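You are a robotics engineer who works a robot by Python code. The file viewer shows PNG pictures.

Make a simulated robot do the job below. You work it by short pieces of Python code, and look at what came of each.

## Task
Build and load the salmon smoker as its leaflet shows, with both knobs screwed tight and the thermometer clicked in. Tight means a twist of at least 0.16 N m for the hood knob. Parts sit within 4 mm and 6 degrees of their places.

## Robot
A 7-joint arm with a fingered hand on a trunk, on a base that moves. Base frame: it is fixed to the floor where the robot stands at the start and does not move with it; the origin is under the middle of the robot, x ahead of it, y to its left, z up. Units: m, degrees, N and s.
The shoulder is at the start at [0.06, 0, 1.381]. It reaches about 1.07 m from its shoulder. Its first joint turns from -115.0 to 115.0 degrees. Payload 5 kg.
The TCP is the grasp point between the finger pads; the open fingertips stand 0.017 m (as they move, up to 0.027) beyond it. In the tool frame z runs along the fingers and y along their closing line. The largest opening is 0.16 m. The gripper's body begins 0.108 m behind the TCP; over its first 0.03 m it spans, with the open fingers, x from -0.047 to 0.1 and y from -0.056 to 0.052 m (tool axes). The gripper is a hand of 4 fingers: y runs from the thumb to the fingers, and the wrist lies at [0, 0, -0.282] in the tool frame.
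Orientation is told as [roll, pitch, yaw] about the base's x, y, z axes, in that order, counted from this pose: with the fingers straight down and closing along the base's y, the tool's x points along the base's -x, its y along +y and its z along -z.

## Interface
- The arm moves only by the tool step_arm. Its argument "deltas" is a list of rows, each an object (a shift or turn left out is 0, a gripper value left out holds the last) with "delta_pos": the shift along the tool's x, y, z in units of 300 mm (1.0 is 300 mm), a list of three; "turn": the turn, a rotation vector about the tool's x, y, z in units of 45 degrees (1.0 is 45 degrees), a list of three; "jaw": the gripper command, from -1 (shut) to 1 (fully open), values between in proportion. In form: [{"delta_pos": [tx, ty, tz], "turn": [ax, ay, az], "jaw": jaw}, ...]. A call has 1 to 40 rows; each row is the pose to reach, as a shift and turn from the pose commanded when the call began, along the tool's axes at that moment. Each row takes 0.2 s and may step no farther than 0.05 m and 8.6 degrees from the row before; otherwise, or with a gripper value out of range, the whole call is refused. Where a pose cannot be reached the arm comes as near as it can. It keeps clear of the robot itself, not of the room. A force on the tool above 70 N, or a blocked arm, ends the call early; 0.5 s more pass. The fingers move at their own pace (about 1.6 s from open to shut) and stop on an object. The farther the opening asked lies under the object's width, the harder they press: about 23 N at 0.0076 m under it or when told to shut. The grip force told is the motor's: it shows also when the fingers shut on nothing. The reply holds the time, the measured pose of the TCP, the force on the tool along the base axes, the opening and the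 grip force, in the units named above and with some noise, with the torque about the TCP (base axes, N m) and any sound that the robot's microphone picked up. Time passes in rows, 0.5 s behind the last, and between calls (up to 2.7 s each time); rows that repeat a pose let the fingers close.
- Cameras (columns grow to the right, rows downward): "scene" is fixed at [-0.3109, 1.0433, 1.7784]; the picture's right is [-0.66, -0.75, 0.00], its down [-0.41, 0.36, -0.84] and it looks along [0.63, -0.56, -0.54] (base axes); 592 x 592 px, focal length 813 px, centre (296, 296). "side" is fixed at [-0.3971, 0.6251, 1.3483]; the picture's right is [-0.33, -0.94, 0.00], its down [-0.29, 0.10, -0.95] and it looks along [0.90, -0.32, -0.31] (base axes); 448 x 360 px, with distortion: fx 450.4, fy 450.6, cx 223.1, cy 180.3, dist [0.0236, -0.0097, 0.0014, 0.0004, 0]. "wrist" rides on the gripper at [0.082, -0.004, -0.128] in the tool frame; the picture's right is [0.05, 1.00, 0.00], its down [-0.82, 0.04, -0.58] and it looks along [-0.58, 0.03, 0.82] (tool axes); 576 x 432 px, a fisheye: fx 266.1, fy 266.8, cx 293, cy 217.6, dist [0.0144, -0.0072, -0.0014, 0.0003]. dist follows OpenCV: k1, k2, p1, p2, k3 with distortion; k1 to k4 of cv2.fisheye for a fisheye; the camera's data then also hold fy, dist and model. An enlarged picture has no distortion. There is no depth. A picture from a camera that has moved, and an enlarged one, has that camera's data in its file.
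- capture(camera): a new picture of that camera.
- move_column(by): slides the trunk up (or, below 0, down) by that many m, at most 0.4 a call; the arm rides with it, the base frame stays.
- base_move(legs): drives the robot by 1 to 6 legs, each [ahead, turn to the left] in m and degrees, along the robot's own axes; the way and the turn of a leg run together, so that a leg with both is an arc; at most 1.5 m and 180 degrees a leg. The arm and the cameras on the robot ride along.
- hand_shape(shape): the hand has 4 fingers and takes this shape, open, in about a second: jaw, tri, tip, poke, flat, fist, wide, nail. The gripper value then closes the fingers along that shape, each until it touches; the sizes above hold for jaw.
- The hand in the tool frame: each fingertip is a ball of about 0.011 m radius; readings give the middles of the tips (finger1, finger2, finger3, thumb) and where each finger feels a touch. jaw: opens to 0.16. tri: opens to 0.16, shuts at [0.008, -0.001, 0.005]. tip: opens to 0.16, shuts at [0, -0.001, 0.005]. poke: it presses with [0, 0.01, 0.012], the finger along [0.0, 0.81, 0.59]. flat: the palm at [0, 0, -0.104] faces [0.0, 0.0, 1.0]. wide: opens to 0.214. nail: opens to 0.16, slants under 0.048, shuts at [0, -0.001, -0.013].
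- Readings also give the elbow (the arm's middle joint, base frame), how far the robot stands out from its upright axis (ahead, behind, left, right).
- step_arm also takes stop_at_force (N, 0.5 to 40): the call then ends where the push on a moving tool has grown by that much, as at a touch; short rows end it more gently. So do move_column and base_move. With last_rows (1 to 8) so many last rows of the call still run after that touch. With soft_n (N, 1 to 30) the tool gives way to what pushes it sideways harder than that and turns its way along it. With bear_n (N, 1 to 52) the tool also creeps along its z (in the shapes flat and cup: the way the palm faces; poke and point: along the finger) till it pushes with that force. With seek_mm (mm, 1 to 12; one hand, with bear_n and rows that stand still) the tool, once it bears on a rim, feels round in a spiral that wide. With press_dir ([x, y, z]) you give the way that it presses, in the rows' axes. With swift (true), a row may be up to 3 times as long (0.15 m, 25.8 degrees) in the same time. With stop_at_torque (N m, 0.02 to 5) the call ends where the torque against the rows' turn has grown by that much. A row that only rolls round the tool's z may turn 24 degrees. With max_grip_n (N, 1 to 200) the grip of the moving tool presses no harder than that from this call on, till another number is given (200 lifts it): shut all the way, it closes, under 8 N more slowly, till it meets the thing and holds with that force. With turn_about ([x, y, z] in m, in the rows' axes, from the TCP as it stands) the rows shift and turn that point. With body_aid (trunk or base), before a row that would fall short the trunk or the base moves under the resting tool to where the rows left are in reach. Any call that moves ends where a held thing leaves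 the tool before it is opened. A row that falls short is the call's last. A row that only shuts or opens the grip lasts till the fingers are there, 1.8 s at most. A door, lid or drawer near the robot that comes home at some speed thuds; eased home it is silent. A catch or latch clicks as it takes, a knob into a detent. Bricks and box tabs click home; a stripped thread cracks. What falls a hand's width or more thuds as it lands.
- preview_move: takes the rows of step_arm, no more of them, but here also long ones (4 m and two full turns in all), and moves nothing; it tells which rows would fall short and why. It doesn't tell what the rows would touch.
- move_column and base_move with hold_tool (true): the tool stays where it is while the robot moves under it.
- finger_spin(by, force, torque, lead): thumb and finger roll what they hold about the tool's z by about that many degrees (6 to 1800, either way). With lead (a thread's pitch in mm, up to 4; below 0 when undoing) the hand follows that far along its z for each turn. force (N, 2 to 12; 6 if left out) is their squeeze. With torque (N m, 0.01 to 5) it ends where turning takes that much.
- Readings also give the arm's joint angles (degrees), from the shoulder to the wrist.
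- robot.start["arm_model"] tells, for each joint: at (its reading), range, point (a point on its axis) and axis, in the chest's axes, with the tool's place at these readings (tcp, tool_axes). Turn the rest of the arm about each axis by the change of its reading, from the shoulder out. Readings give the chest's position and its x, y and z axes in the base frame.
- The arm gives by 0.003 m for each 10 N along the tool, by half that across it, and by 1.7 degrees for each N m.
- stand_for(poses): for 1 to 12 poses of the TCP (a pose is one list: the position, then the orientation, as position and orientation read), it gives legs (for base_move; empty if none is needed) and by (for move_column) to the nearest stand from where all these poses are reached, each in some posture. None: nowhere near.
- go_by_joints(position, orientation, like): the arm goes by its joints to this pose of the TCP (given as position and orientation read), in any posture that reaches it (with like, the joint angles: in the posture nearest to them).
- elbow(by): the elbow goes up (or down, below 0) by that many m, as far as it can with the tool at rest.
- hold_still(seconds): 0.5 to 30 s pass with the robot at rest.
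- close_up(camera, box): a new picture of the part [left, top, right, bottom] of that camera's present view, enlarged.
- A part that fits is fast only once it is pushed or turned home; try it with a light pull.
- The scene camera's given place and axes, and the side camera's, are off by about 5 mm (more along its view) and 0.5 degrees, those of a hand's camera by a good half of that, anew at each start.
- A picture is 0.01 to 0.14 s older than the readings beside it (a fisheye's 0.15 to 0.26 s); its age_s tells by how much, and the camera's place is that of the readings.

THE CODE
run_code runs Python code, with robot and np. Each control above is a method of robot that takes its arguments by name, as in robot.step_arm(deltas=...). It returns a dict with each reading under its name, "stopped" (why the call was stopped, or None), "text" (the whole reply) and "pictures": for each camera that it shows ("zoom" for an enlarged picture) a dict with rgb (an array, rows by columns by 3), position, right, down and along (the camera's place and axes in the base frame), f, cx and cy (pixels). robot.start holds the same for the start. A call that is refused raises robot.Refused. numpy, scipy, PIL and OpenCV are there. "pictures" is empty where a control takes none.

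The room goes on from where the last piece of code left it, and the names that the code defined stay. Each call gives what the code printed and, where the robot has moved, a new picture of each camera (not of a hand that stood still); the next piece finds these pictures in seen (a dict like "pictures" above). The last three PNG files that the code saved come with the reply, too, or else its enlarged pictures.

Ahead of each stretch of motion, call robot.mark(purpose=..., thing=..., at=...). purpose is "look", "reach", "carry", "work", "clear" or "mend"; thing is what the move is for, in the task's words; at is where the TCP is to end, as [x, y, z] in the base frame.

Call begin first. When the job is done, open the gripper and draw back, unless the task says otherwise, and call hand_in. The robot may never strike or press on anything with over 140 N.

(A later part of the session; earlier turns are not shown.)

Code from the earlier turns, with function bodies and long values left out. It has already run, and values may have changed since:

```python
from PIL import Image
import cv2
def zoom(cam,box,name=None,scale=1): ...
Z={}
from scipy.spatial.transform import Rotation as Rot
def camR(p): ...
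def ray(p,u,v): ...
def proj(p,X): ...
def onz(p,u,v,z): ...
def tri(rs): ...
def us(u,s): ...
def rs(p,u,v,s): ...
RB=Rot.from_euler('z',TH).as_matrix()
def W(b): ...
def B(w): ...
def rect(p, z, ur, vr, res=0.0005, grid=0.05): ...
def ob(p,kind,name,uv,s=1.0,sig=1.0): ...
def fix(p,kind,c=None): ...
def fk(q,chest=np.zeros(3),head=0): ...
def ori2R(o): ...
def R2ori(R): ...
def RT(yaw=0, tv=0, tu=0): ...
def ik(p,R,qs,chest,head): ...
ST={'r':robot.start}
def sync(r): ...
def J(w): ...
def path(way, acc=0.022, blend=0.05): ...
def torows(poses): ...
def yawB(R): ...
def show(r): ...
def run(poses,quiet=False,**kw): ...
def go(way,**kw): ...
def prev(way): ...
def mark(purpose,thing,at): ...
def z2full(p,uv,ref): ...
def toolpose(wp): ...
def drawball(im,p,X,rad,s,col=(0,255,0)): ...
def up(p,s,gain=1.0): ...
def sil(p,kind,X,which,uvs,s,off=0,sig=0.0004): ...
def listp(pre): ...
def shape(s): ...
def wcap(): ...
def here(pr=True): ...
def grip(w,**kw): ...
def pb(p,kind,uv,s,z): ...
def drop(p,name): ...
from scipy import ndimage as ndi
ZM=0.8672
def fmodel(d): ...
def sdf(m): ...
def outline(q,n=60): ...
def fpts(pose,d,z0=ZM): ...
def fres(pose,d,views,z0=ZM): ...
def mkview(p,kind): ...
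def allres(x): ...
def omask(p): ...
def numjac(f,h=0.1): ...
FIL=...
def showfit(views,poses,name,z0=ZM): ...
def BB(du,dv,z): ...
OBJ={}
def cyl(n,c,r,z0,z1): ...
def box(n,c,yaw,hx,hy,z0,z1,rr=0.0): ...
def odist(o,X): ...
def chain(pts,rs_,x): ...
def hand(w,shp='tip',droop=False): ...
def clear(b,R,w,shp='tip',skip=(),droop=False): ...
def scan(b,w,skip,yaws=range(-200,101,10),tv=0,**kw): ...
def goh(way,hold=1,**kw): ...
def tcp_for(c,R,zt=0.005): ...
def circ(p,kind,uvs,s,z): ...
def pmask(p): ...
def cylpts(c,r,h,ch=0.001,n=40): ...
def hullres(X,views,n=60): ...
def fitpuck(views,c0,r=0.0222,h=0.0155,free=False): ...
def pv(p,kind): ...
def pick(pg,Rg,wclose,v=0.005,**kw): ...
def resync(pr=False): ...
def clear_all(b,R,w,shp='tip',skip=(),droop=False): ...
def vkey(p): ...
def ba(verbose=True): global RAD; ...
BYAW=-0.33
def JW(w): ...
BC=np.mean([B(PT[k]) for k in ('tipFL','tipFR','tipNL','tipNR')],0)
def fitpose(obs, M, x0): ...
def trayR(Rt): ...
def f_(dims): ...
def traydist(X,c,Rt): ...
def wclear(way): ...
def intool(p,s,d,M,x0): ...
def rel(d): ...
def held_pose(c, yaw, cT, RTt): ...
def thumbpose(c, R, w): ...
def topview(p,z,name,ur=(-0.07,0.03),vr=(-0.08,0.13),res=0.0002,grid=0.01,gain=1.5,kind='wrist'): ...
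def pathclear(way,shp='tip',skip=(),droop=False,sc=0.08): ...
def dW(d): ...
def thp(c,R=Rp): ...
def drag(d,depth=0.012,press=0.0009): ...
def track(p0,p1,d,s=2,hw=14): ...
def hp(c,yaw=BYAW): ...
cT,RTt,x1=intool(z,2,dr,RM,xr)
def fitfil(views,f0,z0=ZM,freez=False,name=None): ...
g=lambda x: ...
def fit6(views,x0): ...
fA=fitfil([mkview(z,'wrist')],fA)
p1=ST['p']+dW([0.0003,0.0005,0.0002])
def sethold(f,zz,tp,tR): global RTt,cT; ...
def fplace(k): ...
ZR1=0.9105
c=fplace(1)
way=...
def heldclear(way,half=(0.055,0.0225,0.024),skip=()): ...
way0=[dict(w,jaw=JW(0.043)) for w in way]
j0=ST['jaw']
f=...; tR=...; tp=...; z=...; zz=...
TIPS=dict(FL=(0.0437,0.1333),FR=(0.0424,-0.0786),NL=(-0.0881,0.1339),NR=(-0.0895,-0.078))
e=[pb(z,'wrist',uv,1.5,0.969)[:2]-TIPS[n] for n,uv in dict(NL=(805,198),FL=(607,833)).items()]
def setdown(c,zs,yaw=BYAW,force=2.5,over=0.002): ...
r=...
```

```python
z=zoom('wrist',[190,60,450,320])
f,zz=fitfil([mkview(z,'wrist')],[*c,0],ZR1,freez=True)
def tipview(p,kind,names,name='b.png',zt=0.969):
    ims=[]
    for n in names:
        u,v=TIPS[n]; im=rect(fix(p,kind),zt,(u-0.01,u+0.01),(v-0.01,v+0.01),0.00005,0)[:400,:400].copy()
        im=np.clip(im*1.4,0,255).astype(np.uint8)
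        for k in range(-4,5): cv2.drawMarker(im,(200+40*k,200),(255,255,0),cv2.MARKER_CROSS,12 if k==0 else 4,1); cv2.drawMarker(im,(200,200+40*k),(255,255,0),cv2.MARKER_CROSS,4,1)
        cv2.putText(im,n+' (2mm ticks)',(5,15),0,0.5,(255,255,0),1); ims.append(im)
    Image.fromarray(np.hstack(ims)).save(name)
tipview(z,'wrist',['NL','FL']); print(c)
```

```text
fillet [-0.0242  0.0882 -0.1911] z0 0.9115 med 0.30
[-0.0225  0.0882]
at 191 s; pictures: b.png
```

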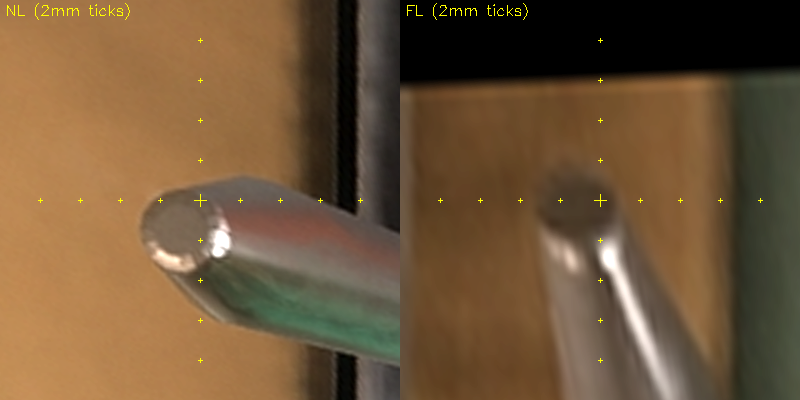

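```python
box('f1L',fplace(1),BYAW,0.055,0.0225,ZR1,ZR1+0.024,0.008)
mark('clear','fillet',ST['p']+dW([0,0,0.07]))
r=run([(ST['p'],ST['R'],JW(0.056))]*2,quiet=True); print(r.get('touch'),r['grip_width'])
resync()
f=FIL['E']; yE=f[2]-180
way=[dict(p=ST['p']+dW([0,-0.002,0.075]),R=RT(-2),v=0.035,b=0.04),dict(p=W([0.06,-0.17,1.005]),R=RT(-95,4),b=0.08),dict(p=W([f[0]-0.01,f[1],0.99]),R=RT(yE+8,8),b=0.05),dict(p=W([f[0],f[1],0.925]),R=RT(yE,4),v=0.025)]
ok=pathclear(way,'wide',sc=0.107,skip=('tray','rack1','f1L'))
print(robot.preview_move(deltas=torows(path(way)[:40]))['text'][:400], len(path(way)))
```

```text
None 0.056
path clearance 18.9 mm sp3 row 27
would fall short: row 27, 28 (row 27: joint 7 at its end (1 is at the shoulder); short by 0.008 m and 129.0 degrees; another posture of the arm reaches the last pose; with body_aid the robot looks for a place from which the rows are in reach)
fingertips at the last pose, as now bent (base frame): [[1.075, -0.374, 0.923], [1.046, -0.384, 0.921], [1.018, -0.394, 0.919], [1.02, -0.311, 0.923]] 28
at 192 s; pictures: scene, wrist, side
```

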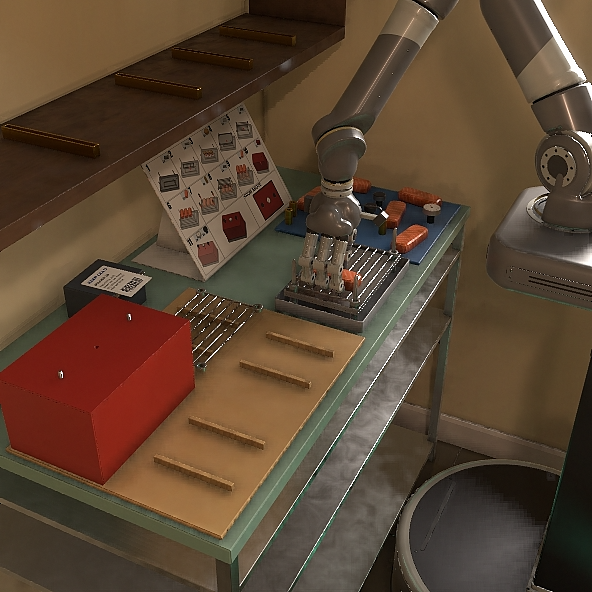

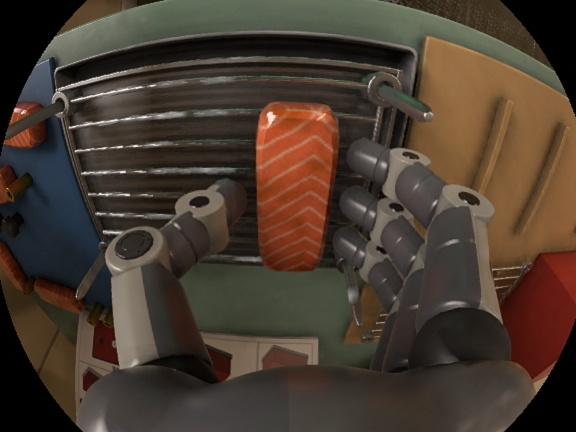

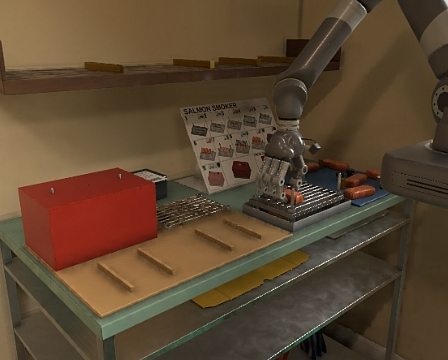

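```python
_torows=torows
def torows(poses):
    rows=_torows(poses); last=np.zeros(3)
    for rw in rows:
        v=np.array(rw['turn'],float); n=np.linalg.norm(v)
        if n>1e-6:
            alt=v*(1-8.0/n)
            if np.linalg.norm(alt-last)<np.linalg.norm(v-last): v=alt
        rw['turn']=[float(x) for x in v]; last=v
    return rows
t=robot.preview_move(deltas=torows(path(way)))['text']; print(t[:300])
if 'would fall short' not in t:
    mark('reach','fillet',W([f[0],f[1],ZM+0.02]))
    r=goh(way,1)
    tp,tR,p=here()
    z=zoom('wrist',[170,60,420,310],'c.png',1.5)
    fE=fitfil([mkview(z,'wrist')],FIL['E'],name='a.png')
    zs=zoom('scene',[260,195,420,355],'b.png',2)
```

```text
every row is in reach
fingertips at the last pose, as now bent (base frame): [[1.075, -0.374, 0.923], [1.046, -0.384, 0.921], [1.018, -0.394, 0.919], [1.02, -0.311, 0.923]]
t 198.6 B [ 0.1519 -0.4225  0.9278] yaw 177.2 z [ 0.073 -0.002 -0.997] F [0.1, 0.4, -0.6] T [0.04, 0.0, 0.03] w 0.0559 gf 0.1 stop None
   q [39.3, 58.2, 8.1, 65.5, -22.4, 62.4, 42.6] elb [-0.16 -0.23  1.39] chestz 1.2207 ["joints allow a turn about the tool's z of: [180.0, -230.0]"]
actual B [ 0.1504 -0.4224  0.9264] yaw 177.26 z [ 0.0695 -0.0018 -0.9976]  cmd [ 0.1516 -0.4214  0.925 ]
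fillet [ 0.1502 -0.4195 -1.5186] z0 0.8672 med 0.49
at 199 s; pictures: scene, wrist, side, c.png, a.png, b.png
```

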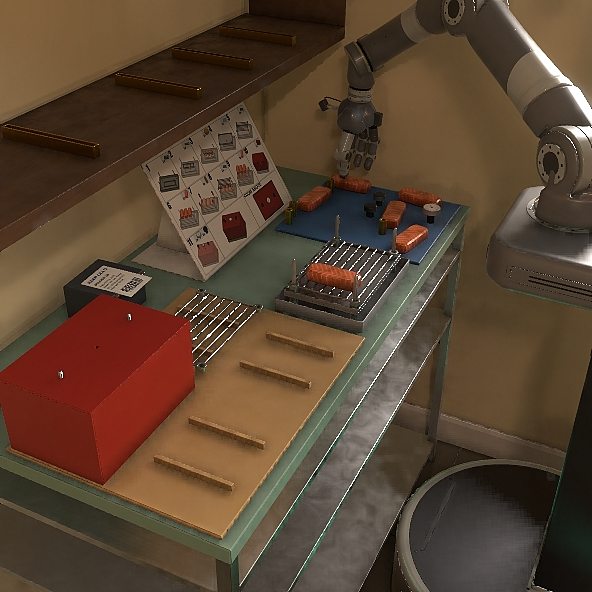

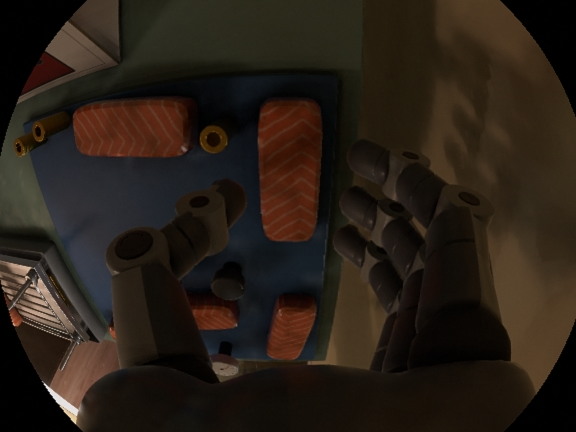

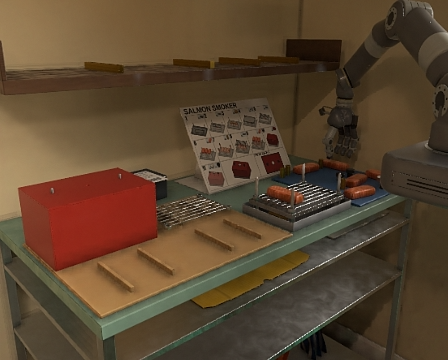

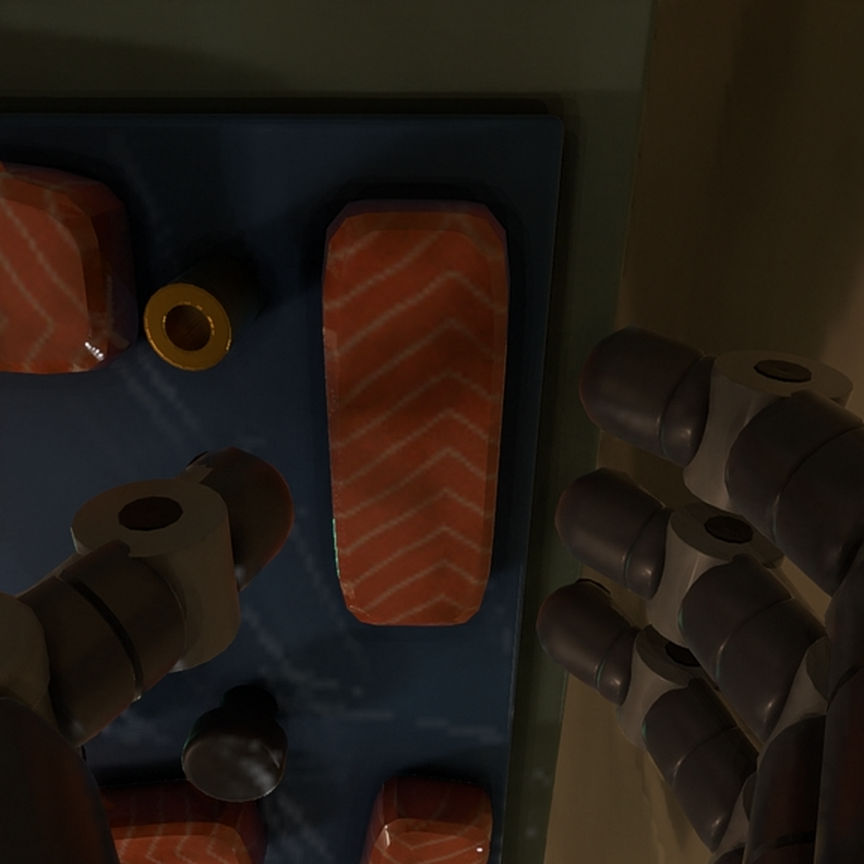

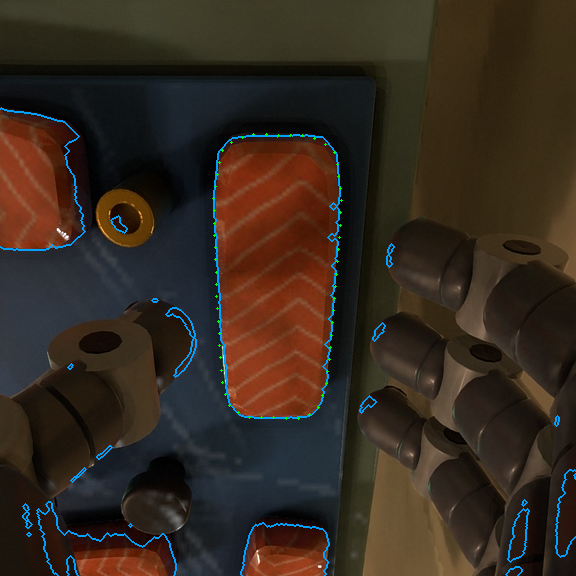

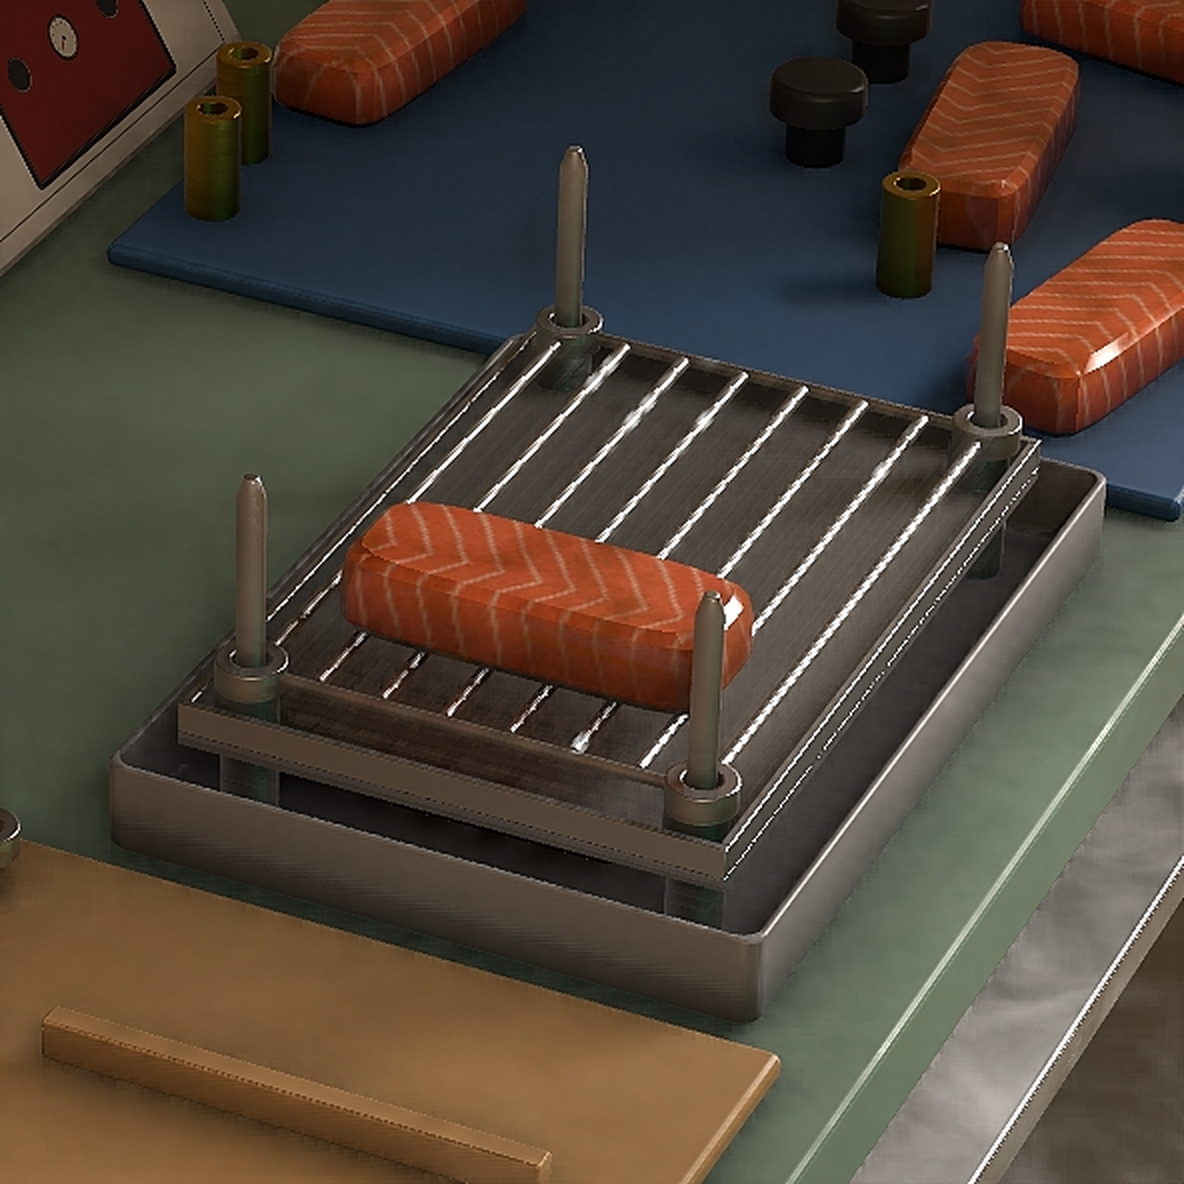

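```python
Z['fE']=z
def omask(p,th=11):
    im=cv2.GaussianBlur(p['rgb'].astype(np.float32),(0,0),1.0); R,G,Bc=im[...,0],im[...,1],im[...,2]
    m=(R>1.5*G)&(R>th)&((R-G)>1.9*(G-Bc))
    m=ndi.binary_opening(m,iterations=1)
    m=ndi.binary_fill_holes(ndi.binary_closing(np.pad(m,6,mode='edge'),iterations=3))[6:-6,6:-6]
    return m
fE=fitfil([mkview(z,'wrist')],FIL['E'],name='a.png')
print('sp3',pb(z,'wrist',(188,326),1.5,0.9027),'bench edge',pb(z,'wrist',(628,260),1.5,0.862),pb(z,'wrist',(555,770),1.5,0.862),'mat edge',pb(z,'wrist',(550,300),1.5,ZM))
print('fillet1',fitfil([mkview(zs,'scene')],[*fplace(1),0],ZR1+0.0005),fplace(1))
pg=np.array([fE[0],fE[1],ZM+0.0198]); print(clear_all(pg,RT(fE[2]-180),0.054,'jaw',skip=('E',)), clear(pg,RT(fE[2]-180),0.054,'jaw',skip=('E','sp3')))
```

```text
fillet [ 0.1505 -0.4199 -0.7222] z0 0.8672 med 0.39
sp3 [ 0.1851 -0.373   0.9027] bench edge [ 0.1909 -0.4736  0.862 ] [ 0.0096 -0.4715  0.862 ] mat edge [ 0.1824 -0.454   0.8672]
fillet [-0.0221  0.0858 -0.1003] z0 0.9110 med 0.41
fillet1 [-0.0221  0.0858 -0.1003] [-0.0225  0.0882]
[('sp3', np.float64(13.6)), ('F', np.float64(19.7)), ('kn2', np.float64(74.1))] (np.float64(0.019742819276187224), 'F')
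at 199 s; pictures: a.png
```

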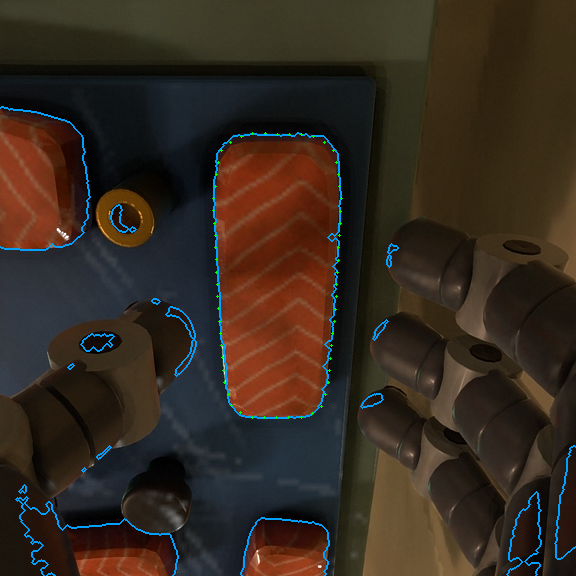

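```python
def pickfil(f,R,wopen,wpre,Jf,zt=0.0195,N=16):
    resync()
    pg=W([f[0],f[1],ZM+zt])
    r=go([dict(p=pg+dW([0,0,0.018]),R=R,jaw=Jf(wopen),v=0.012,b=0.005),dict(p=pg+dW([0,0,0.004]),v=0.005,b=0.001),dict(p=pg,v=0.002)],stop_at_force=3.5)
    tp,tR,p=here(); print(r.get('touch'))
    if B(tp)[2]>ZM+zt+0.002: print('not down'); return None
    p1=np.array([*pg[:2],ST['p'][2]]) if r['stopped'] else ST['p']
    r=run([(p1,ST['R'],Jf(wpre)),(p1,ST['R'],-1),(p1,ST['R'],-1)],max_grip_n=N); print(r['fingertips'],r.get('touch'))
    return r
fE[2]=-1.6
r=pickfil(fE,RT(fE[2]-180),0.054,0.047,JW)
tp,tR,p=here()
z=zoom('wrist',[170,60,420,310],'c.png',1.5)
f=fitfil([mkview(z,'wrist')],fE,name='a.png'); sethold(f,ZM,tp,tR)
```

```text
t 200.8 B [ 0.1508 -0.421   0.8871] yaw 178.2 z [ 0.005 -0.    -1.   ] F [1.0, 0.2, -0.3] T [0.01, -0.01, 0.0] w 0.055 gf 0.0 stop None
   q [37.1, 63.8, 6.2, 60.6, -24.3, 65.3, 42.1] elb [-0.14 -0.23  1.36] chestz 1.2207 ["joints allow a turn about the tool's z of: [170.0, -230.0]"]
actual B [ 0.1495 -0.4198  0.8875] yaw 178.29 z [ 0.0029  0.0004 -1.    ]  cmd [ 0.1505 -0.4199  0.8867]
None
t 202.5 B [ 0.1503 -0.4196  0.8865] yaw 178.2 z [ 0.005 -0.    -1.   ] F [-0.4, -0.3, 0.0] T [-0.01, -0.01, 0.01] w 0.0408 gf 16.3 stop None
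   q [37.1, 63.7, 6.2, 60.9, -24.2, 65.1, 42.2] elb [-0.14 -0.23  1.36] chestz 1.2207 ['mean force: [0.16, 0.07, 0.18]', 'touch: [[0.0297, 0.0223, 0.0051], [0.0004, 0.0216, 0.0059], [-0.031, 0.023, 0.0054], [0.0005, -0.0221, 0.0037]]', "joints allow a turn about the tool's z of: [170.0, -230.0]"]
[[0.0298, 0.0298, 0.0064], [-0.0002, 0.0313, 0.006], [-0.0301, 0.0311, 0.0053], [-0.0006, -0.0312, 0.0039]] [[0.0297, 0.0223, 0.0051], [0.0004, 0.0216, 0.0059], [-0.031, 0.023, 0.0054], [0.0005, -0.0221, 0.0037]]
actual B [ 0.1505 -0.417   0.8865] yaw 178.17 z [ 0.0035  0.0005 -1.    ]  cmd [ 0.1505 -0.4199  0.8867]
fillet [ 0.1523 -0.4174 -1.2411] z0 0.8672 med 0.44
in tool [0.0017 0.0003 0.0193]
at 202 s; pictures: scene, wrist, side, c.png, a.png
```

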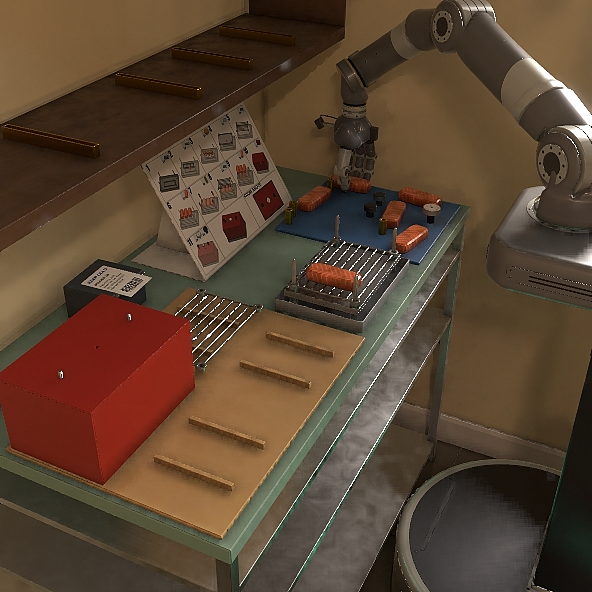

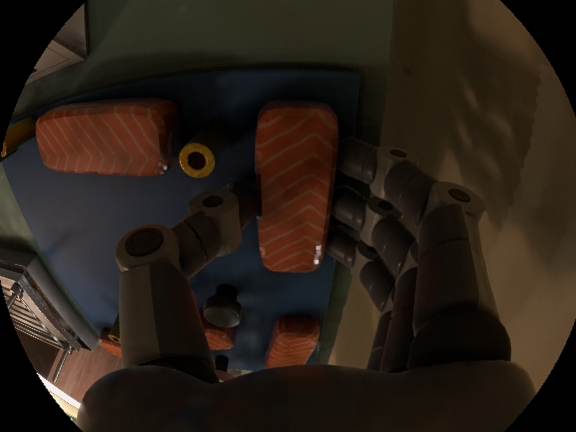

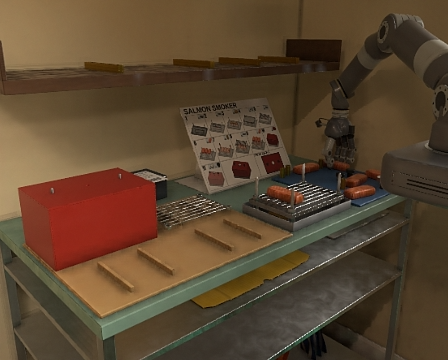

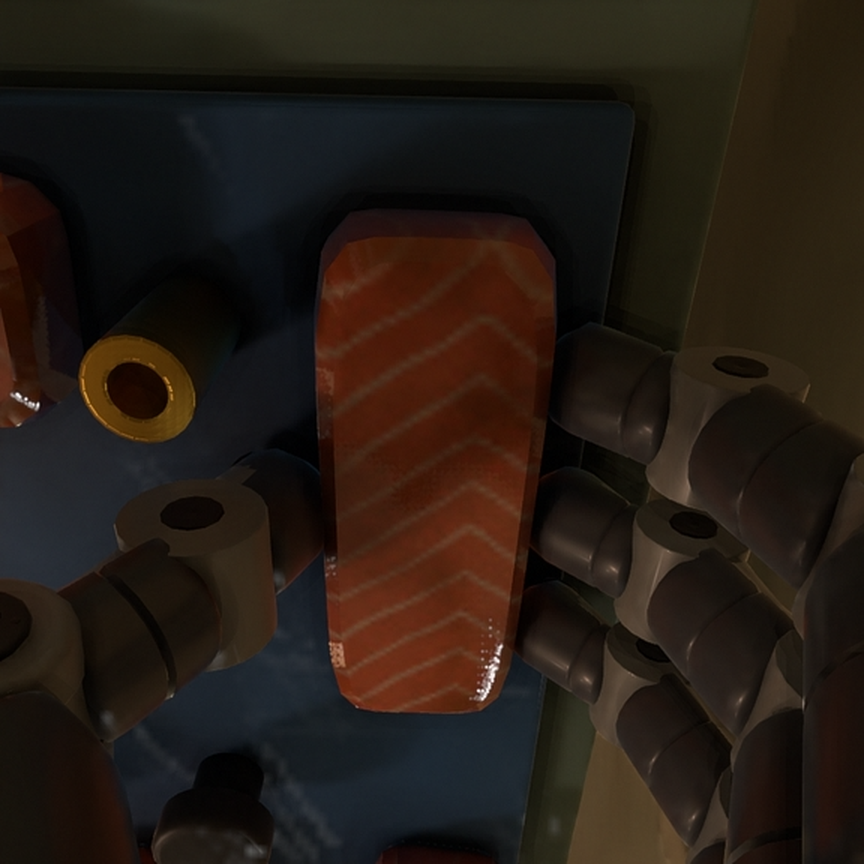

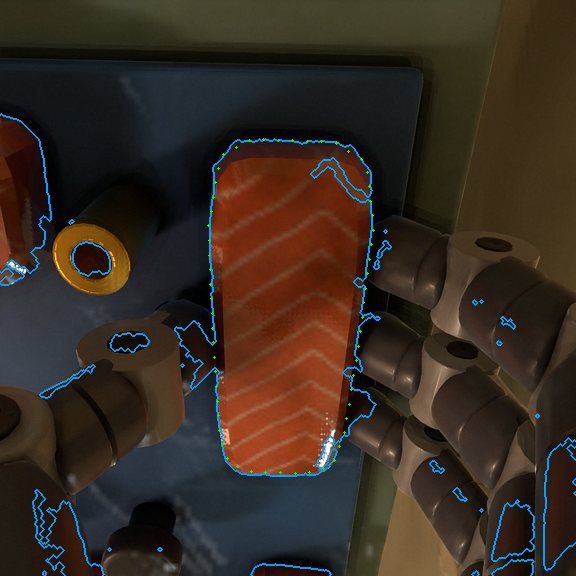

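```python
del OBJ['E']
c=fplace(-1)
def chk(way,w,shp,skip=('tray','rack1'),droop=False,sc=0.08):
    j0=ST['jaw']; ST['jaw']=w/sc-1; d=pathclear([dict(x,jaw=w/sc-1) for x in way],shp,skip=skip,droop=droop,sc=sc); ST['jaw']=j0; return d
way=[dict(**hp([0.148,-0.42,ZM+0.02],-1.3),v=0.012,b=0.015),dict(**hp([0.09,-0.40,0.96],-1),v=0.04,b=0.05),dict(**hp([c[0],c[1]-0.1,0.997]),b=0.05),dict(**hp([c[0],c[1]-0.003,0.99]),b=0.035),dict(**hp([*c,ZR1+0.012]),v=0.03)]
a=chk(way,0.043,'wide'); b=heldclear(way,skip=('rack1','tray'))
if min(a,b)>0.008:
    mark('carry','fillet',hp([*c,ZR1])['p'])
    r=goh(way,1); print(r.get('touch'))
    tp,tR,p=here()
    z=zoom('wrist',[130,60,450,320],'c.png',1.5)
    f,zz=fitfil([mkview(z,'wrist')],[*c,0],ZR1+0.012,freez=True); print('target',c, 'pred',B(tp+tR@cT))
    print(fitfil([mkview(z,'wrist')],[*fplace(1),0],ZR1+0.0005),fplace(1))
    tipview(z,'wrist',['FR','NR'])
```

```text
path clearance 17.0 mm sp3 row 0
held clearance [('sp3', np.float64(13.0)), ('tipNR', np.float64(14.4)), ('tipFR', np.float64(15.0)), ('kn2', np.float64(29.5))]
t 206.2 B [-0.0264 -0.0336  0.9425] yaw 179.1 z [ 0.004  0.002 -1.   ] F [-0.4, 0.8, -1.6] T [0.01, 0.0, 0.0] w 0.0408 gf 15.9 stop None
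   q [12.9, 24.5, 11.7, 129.1, -18.4, 31.4, 88.7] elb [-0.24 -0.05  1.56] chestz 1.2205 ['touch: [[0.0297, 0.0222, 0.0061], [0.0004, 0.0223, 0.0065], [-0.0297, 0.0218, 0.0058], [-0.0005, -0.0221, 0.0039]]', "joints allow a turn about the tool's z of: [190.0, -290.0]"]
[[0.0297, 0.0222, 0.0061], [0.0004, 0.0223, 0.0065], [-0.0297, 0.0218, 0.0058], [-0.0005, -0.0221, 0.0039]]
actual B [-0.0251 -0.0326  0.9428] yaw 179.15 z [-0.001   0.0013 -1.    ]  cmd [-0.0251 -0.0326  0.9418]
fillet [-0.0254 -0.0335  1.1278] z0 0.9241 med 0.65
target [-0.0232 -0.033 ] pred [-0.0234 -0.0329  0.9235]
fillet [ -0.0158   0.1082 -31.5343] z0 0.9110 med 0.00
[ -0.0158   0.1082 -31.5343] [-0.0225  0.0882]
at 206 s; pictures: scene, wrist, side, c.png, b.png
```

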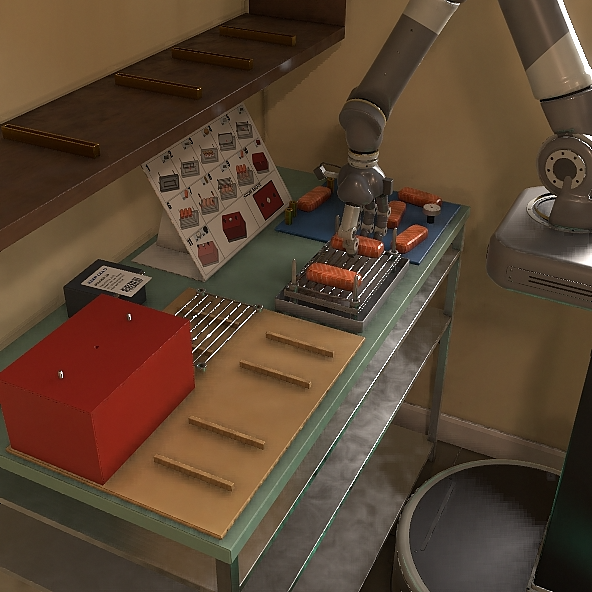

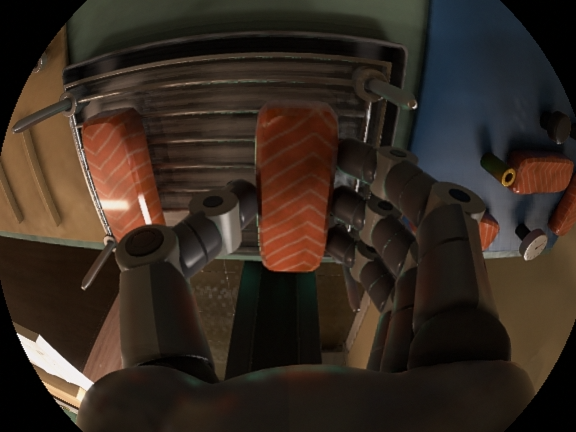

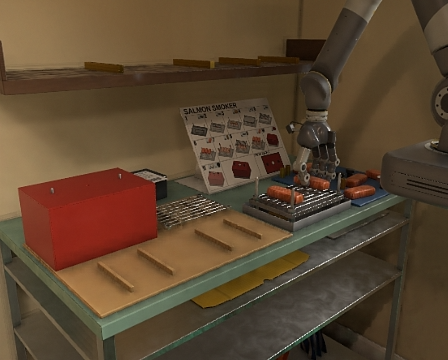

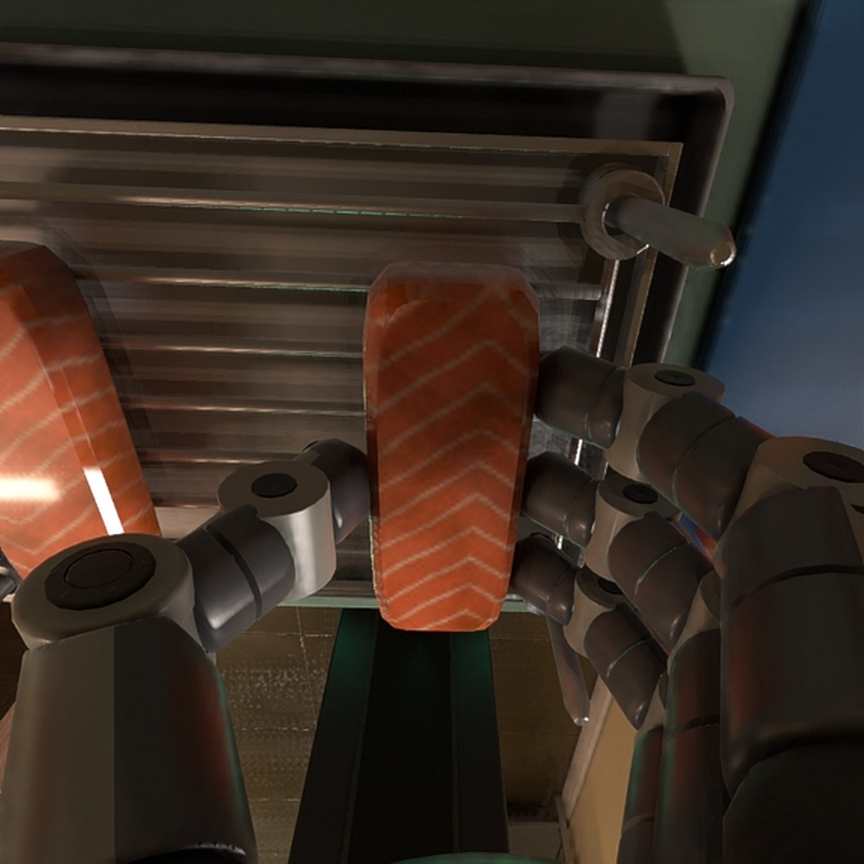

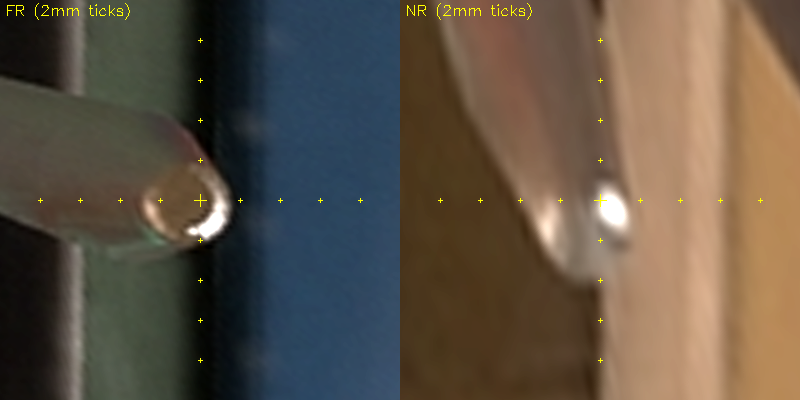

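```python
r=setdown(c+[0,0.0003],ZR1+0.0005)
z=zoom('wrist',[190,60,450,320],'c.png',1.5); tp,tR=toolpose(z); print(B(tp+tR@cT),c)
tipview(z,'wrist',['FR','NR'])
```

```text
t 208.0 B [-0.0246 -0.0321  0.9307] yaw 179.1 z [ 0.003 -0.    -1.   ] F [-0.2, -0.6, 0.4] T [-0.07, 0.0, 0.01] w 0.0407 gf 15.8 stop stopped in row 6: the force on the tool changed by as much as was asked; the commanded pose now lies on the row's line, as far along as the tool got
   q [11.7, 26.4, 10.8, 128.8, -18.6, 29.5, 90.2] elb [-0.23 -0.05  1.55] chestz 1.2205 ['touch: [[0.0296, 0.0221, 0.0068], [-0.0006, 0.0222, 0.0058], [-0.0296, 0.023, 0.0069], [0.0008, -0.0219, 0.0039]]', "joints allow a turn about the tool's z of: [190.0, -300.0]", "stopped in row 6: the force on the tool changed by as much as was asked; the commanded pose now lies on the row's line, as far along as the tool got"]
held at [-0.0226 -0.03    0.9103] [[0.0296, 0.0221, 0.0068], [-0.0006, 0.0222, 0.0058], [-0.0296, 0.023, 0.0069], [0.0008, -0.0219, 0.0039]]
[-0.0226 -0.03    0.9103] [-0.0232 -0.033 ]
at 208 s; pictures: scene, wrist, side, c.png, b.png
```

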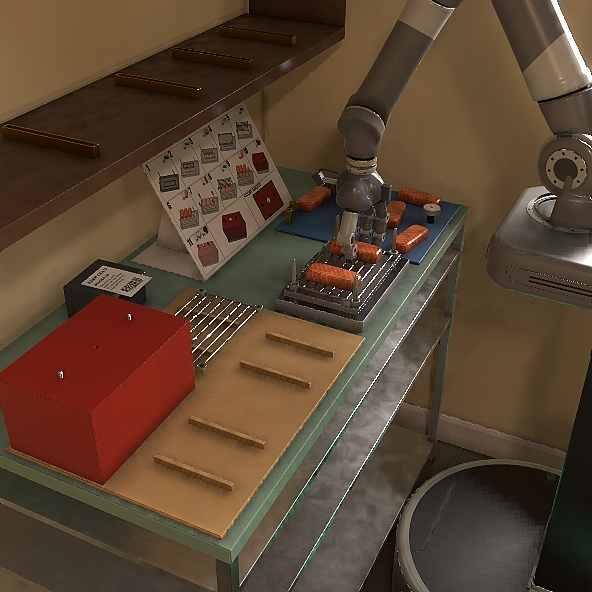

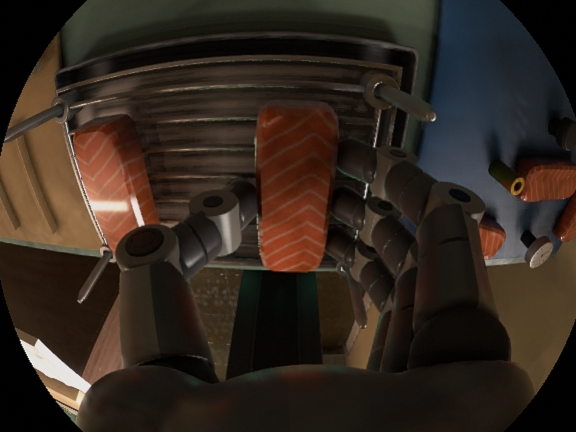

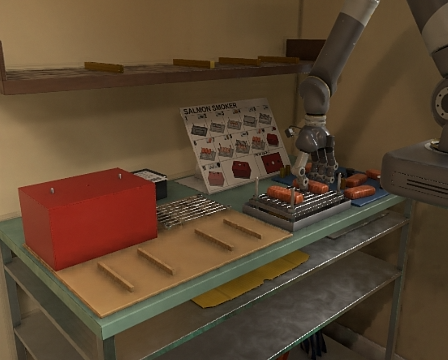

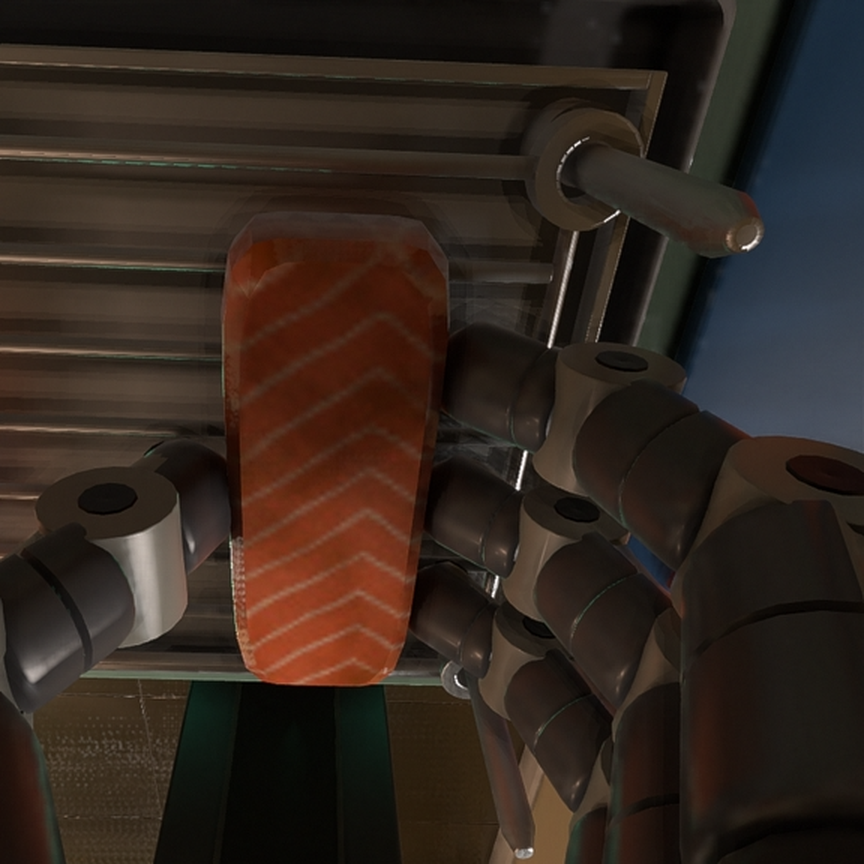

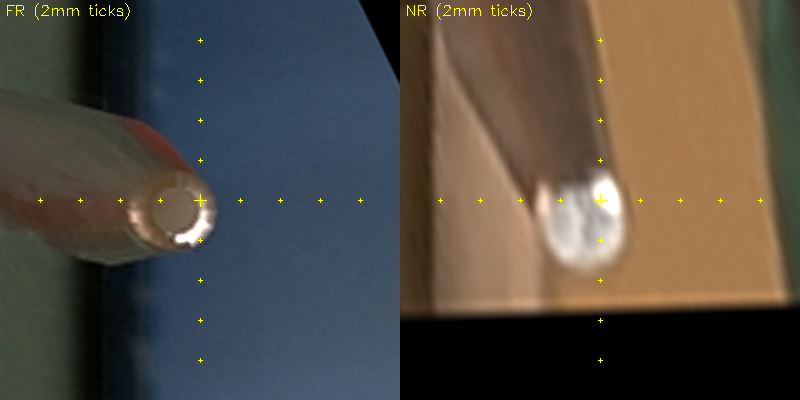

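```python
p1=ST['p']+dW([-0.0004,-0.0014,0.0003])
r=run([(p1,ST['R'],-1)]*2,quiet=True)
mark('clear','fillet',ST['p']+dW([0,0,0.07]))
r=run([(p1,ST['R'],JW(0.056))]*2,quiet=True); print(r.get('touch'),r['grip_width'])
z=zoom('wrist',[190,60,450,320],'c.png',1.5)
print(fitfil([mkview(z,'wrist')],[*c,0],ZR1+0.0005,name='a.png'),c)
tipview(z,'wrist',['FR','NR'])
box('f1R',fplace(-1),BYAW,0.055,0.0225,ZR1,ZR1+0.024,0.008)
f=FIL['D']
for y in (f[2]-90,f[2]+90):
    print(y,clear_all([f[0],f[1],ZM+0.018],RT(y),0.122,'tip',skip=('D',),droop=True),clear([f[0],f[1],ZM+0.018],RT(y),0.122,'tip',skip=('D','C','th','kn2'),droop=True))
for y in (-90,90): print(y,clear_all([*fplace(0),ZR1+0.018],RT(y),0.122,'tip',droop=True))
```

```text
None 0.055
fillet [-0.023  -0.0317  0.1153] z0 0.9110 med 0.56
[-0.023  -0.0317  0.1153] [-0.0232 -0.033 ]
-100.87139928380354 [('kn2', np.float64(20.9)), ('th', np.float64(40.8)), ('C', np.float64(54.5))] (np.float64(0.06040200687227268), 'wall')
79.12860071619646 [('th', np.float64(17.3)), ('kn2', np.float64(43.6)), ('C', np.float64(62.2))] (np.float64(0.02132172267009382), 'wall')
-90 [('rack1', np.float64(1.8)), ('tray', np.float64(9.4)), ('wF', np.float64(26.7))]
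90 [('rack1', np.float64(1.8)), ('tray', np.float64(9.4)), ('wN', np.float64(26.8))]
at 210 s; pictures: scene, wrist, side, c.png, a.png, b.png
```

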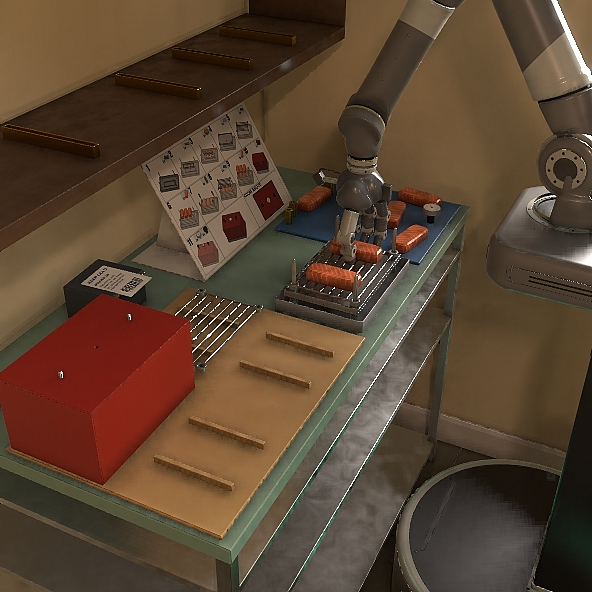

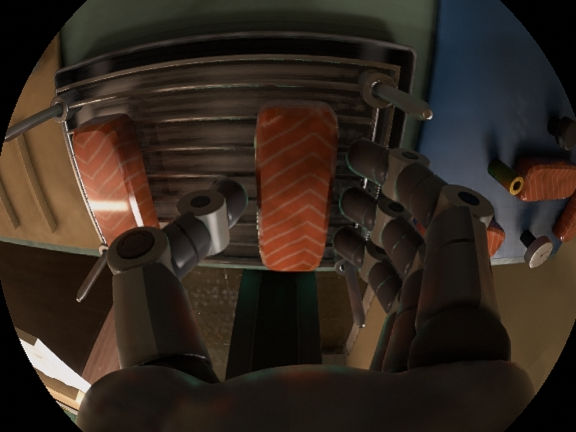

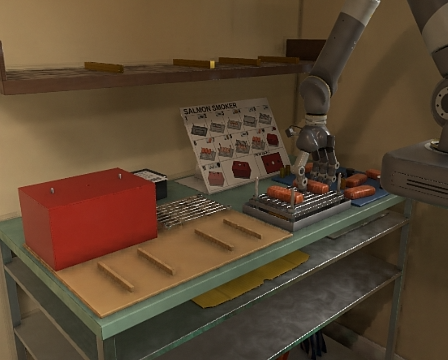

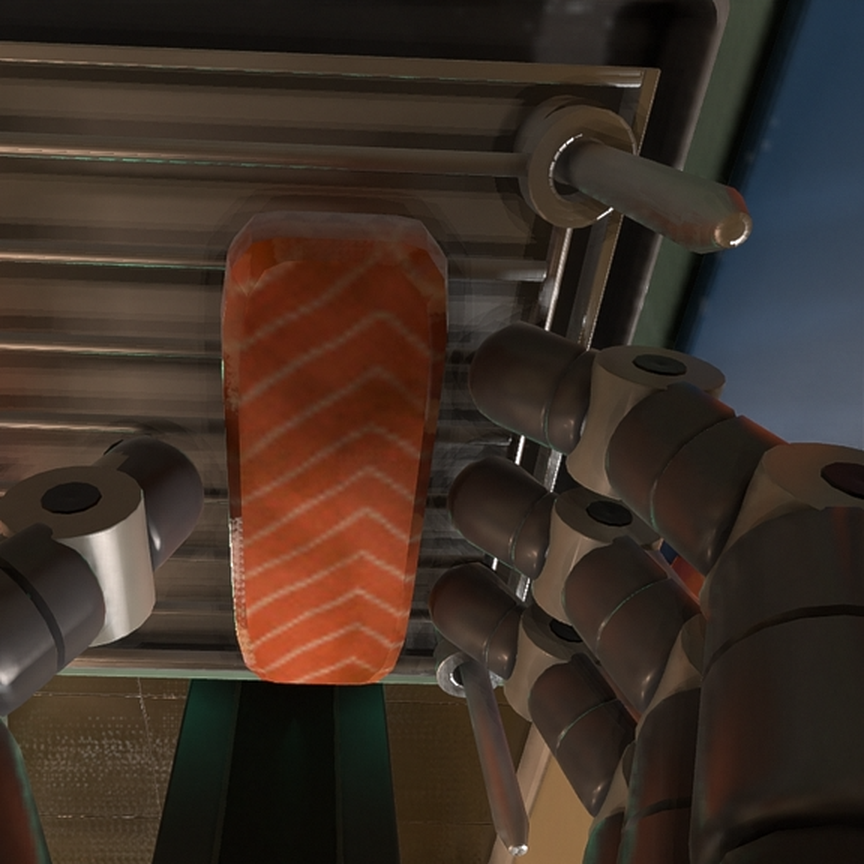

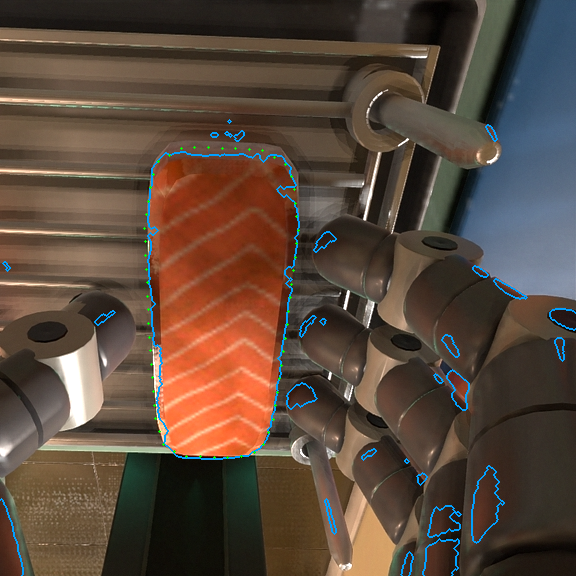

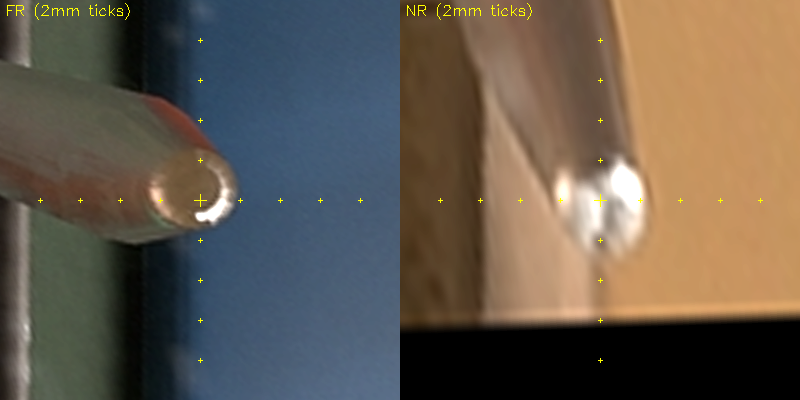

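```python
resync()
f=FIL['D']; yD=f[2]-90
way=[dict(p=ST['p']+dW([0,0,0.07]),R=RT(-178),v=0.035,b=0.04),dict(p=W([-0.03,-0.22,1.0]),R=RT(-140),jaw=JW(0.1),b=0.06),dict(p=W([f[0],f[1]+0.01,0.965]),R=RT(yD-3),jaw=JW(0.15),b=0.03),dict(p=W([f[0],f[1],0.935]),R=RT(yD),jaw=JW(0.16),v=0.025)]
ok=pathclear(way,'wide',sc=0.107,skip=('tray','rack1','f1R'))
print(clear_all([f[0],f[1],0.935],RT(yD),0.16,'tip'))
if ok>0.008:
    mark('reach','fillet',W([f[0],f[1],ZM+0.018]))
    r=go(way); r=shape('tip')
    tp,tR,p=here()
    z=zoom('wrist',[150,60,440,280],'c.png',1.5)
    fD=fitfil([mkview(z,'wrist')],FIL['D'],name='a.png')
```

```text
path clearance 19.9 mm tipNR row 0
[('D', np.float64(44.3)), ('th', np.float64(50.3)), ('kn2', np.float64(57.7))]
t 213.2 B [-0.0413 -0.4188  0.9351] yaw -101.3 z [ 0.009  0.    -1.   ] F [0.1, 0.0, -0.6] T [0.0, 0.0, 0.02] w 0.1598 gf 0.2 stop None
   q [60.4, 41.9, 20.1, 99.6, -32.6, 48.6, -32.8] elb [-0.28 -0.25  1.49] chestz 1.22 ["joints allow a turn about the tool's z of: [310.0, -160.0]"]
None 0.1597 [[0.0303, 0.1188, -0.0098], [0.0004, 0.0913, 0.006], [-0.0303, 0.1214, -0.0117], [0.0001, -0.0932, 0.0038]]
actual B [-0.0414 -0.4172  0.9358] yaw -101.41 z [ 0.0048 -0.0058 -1.    ]  cmd [-0.0385 -0.4164  0.935 ]
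fillet [ -0.0387  -0.4177 -10.2996] z0 0.8672 med 0.35
at 214 s; pictures: scene, wrist, side, c.png, a.png
```

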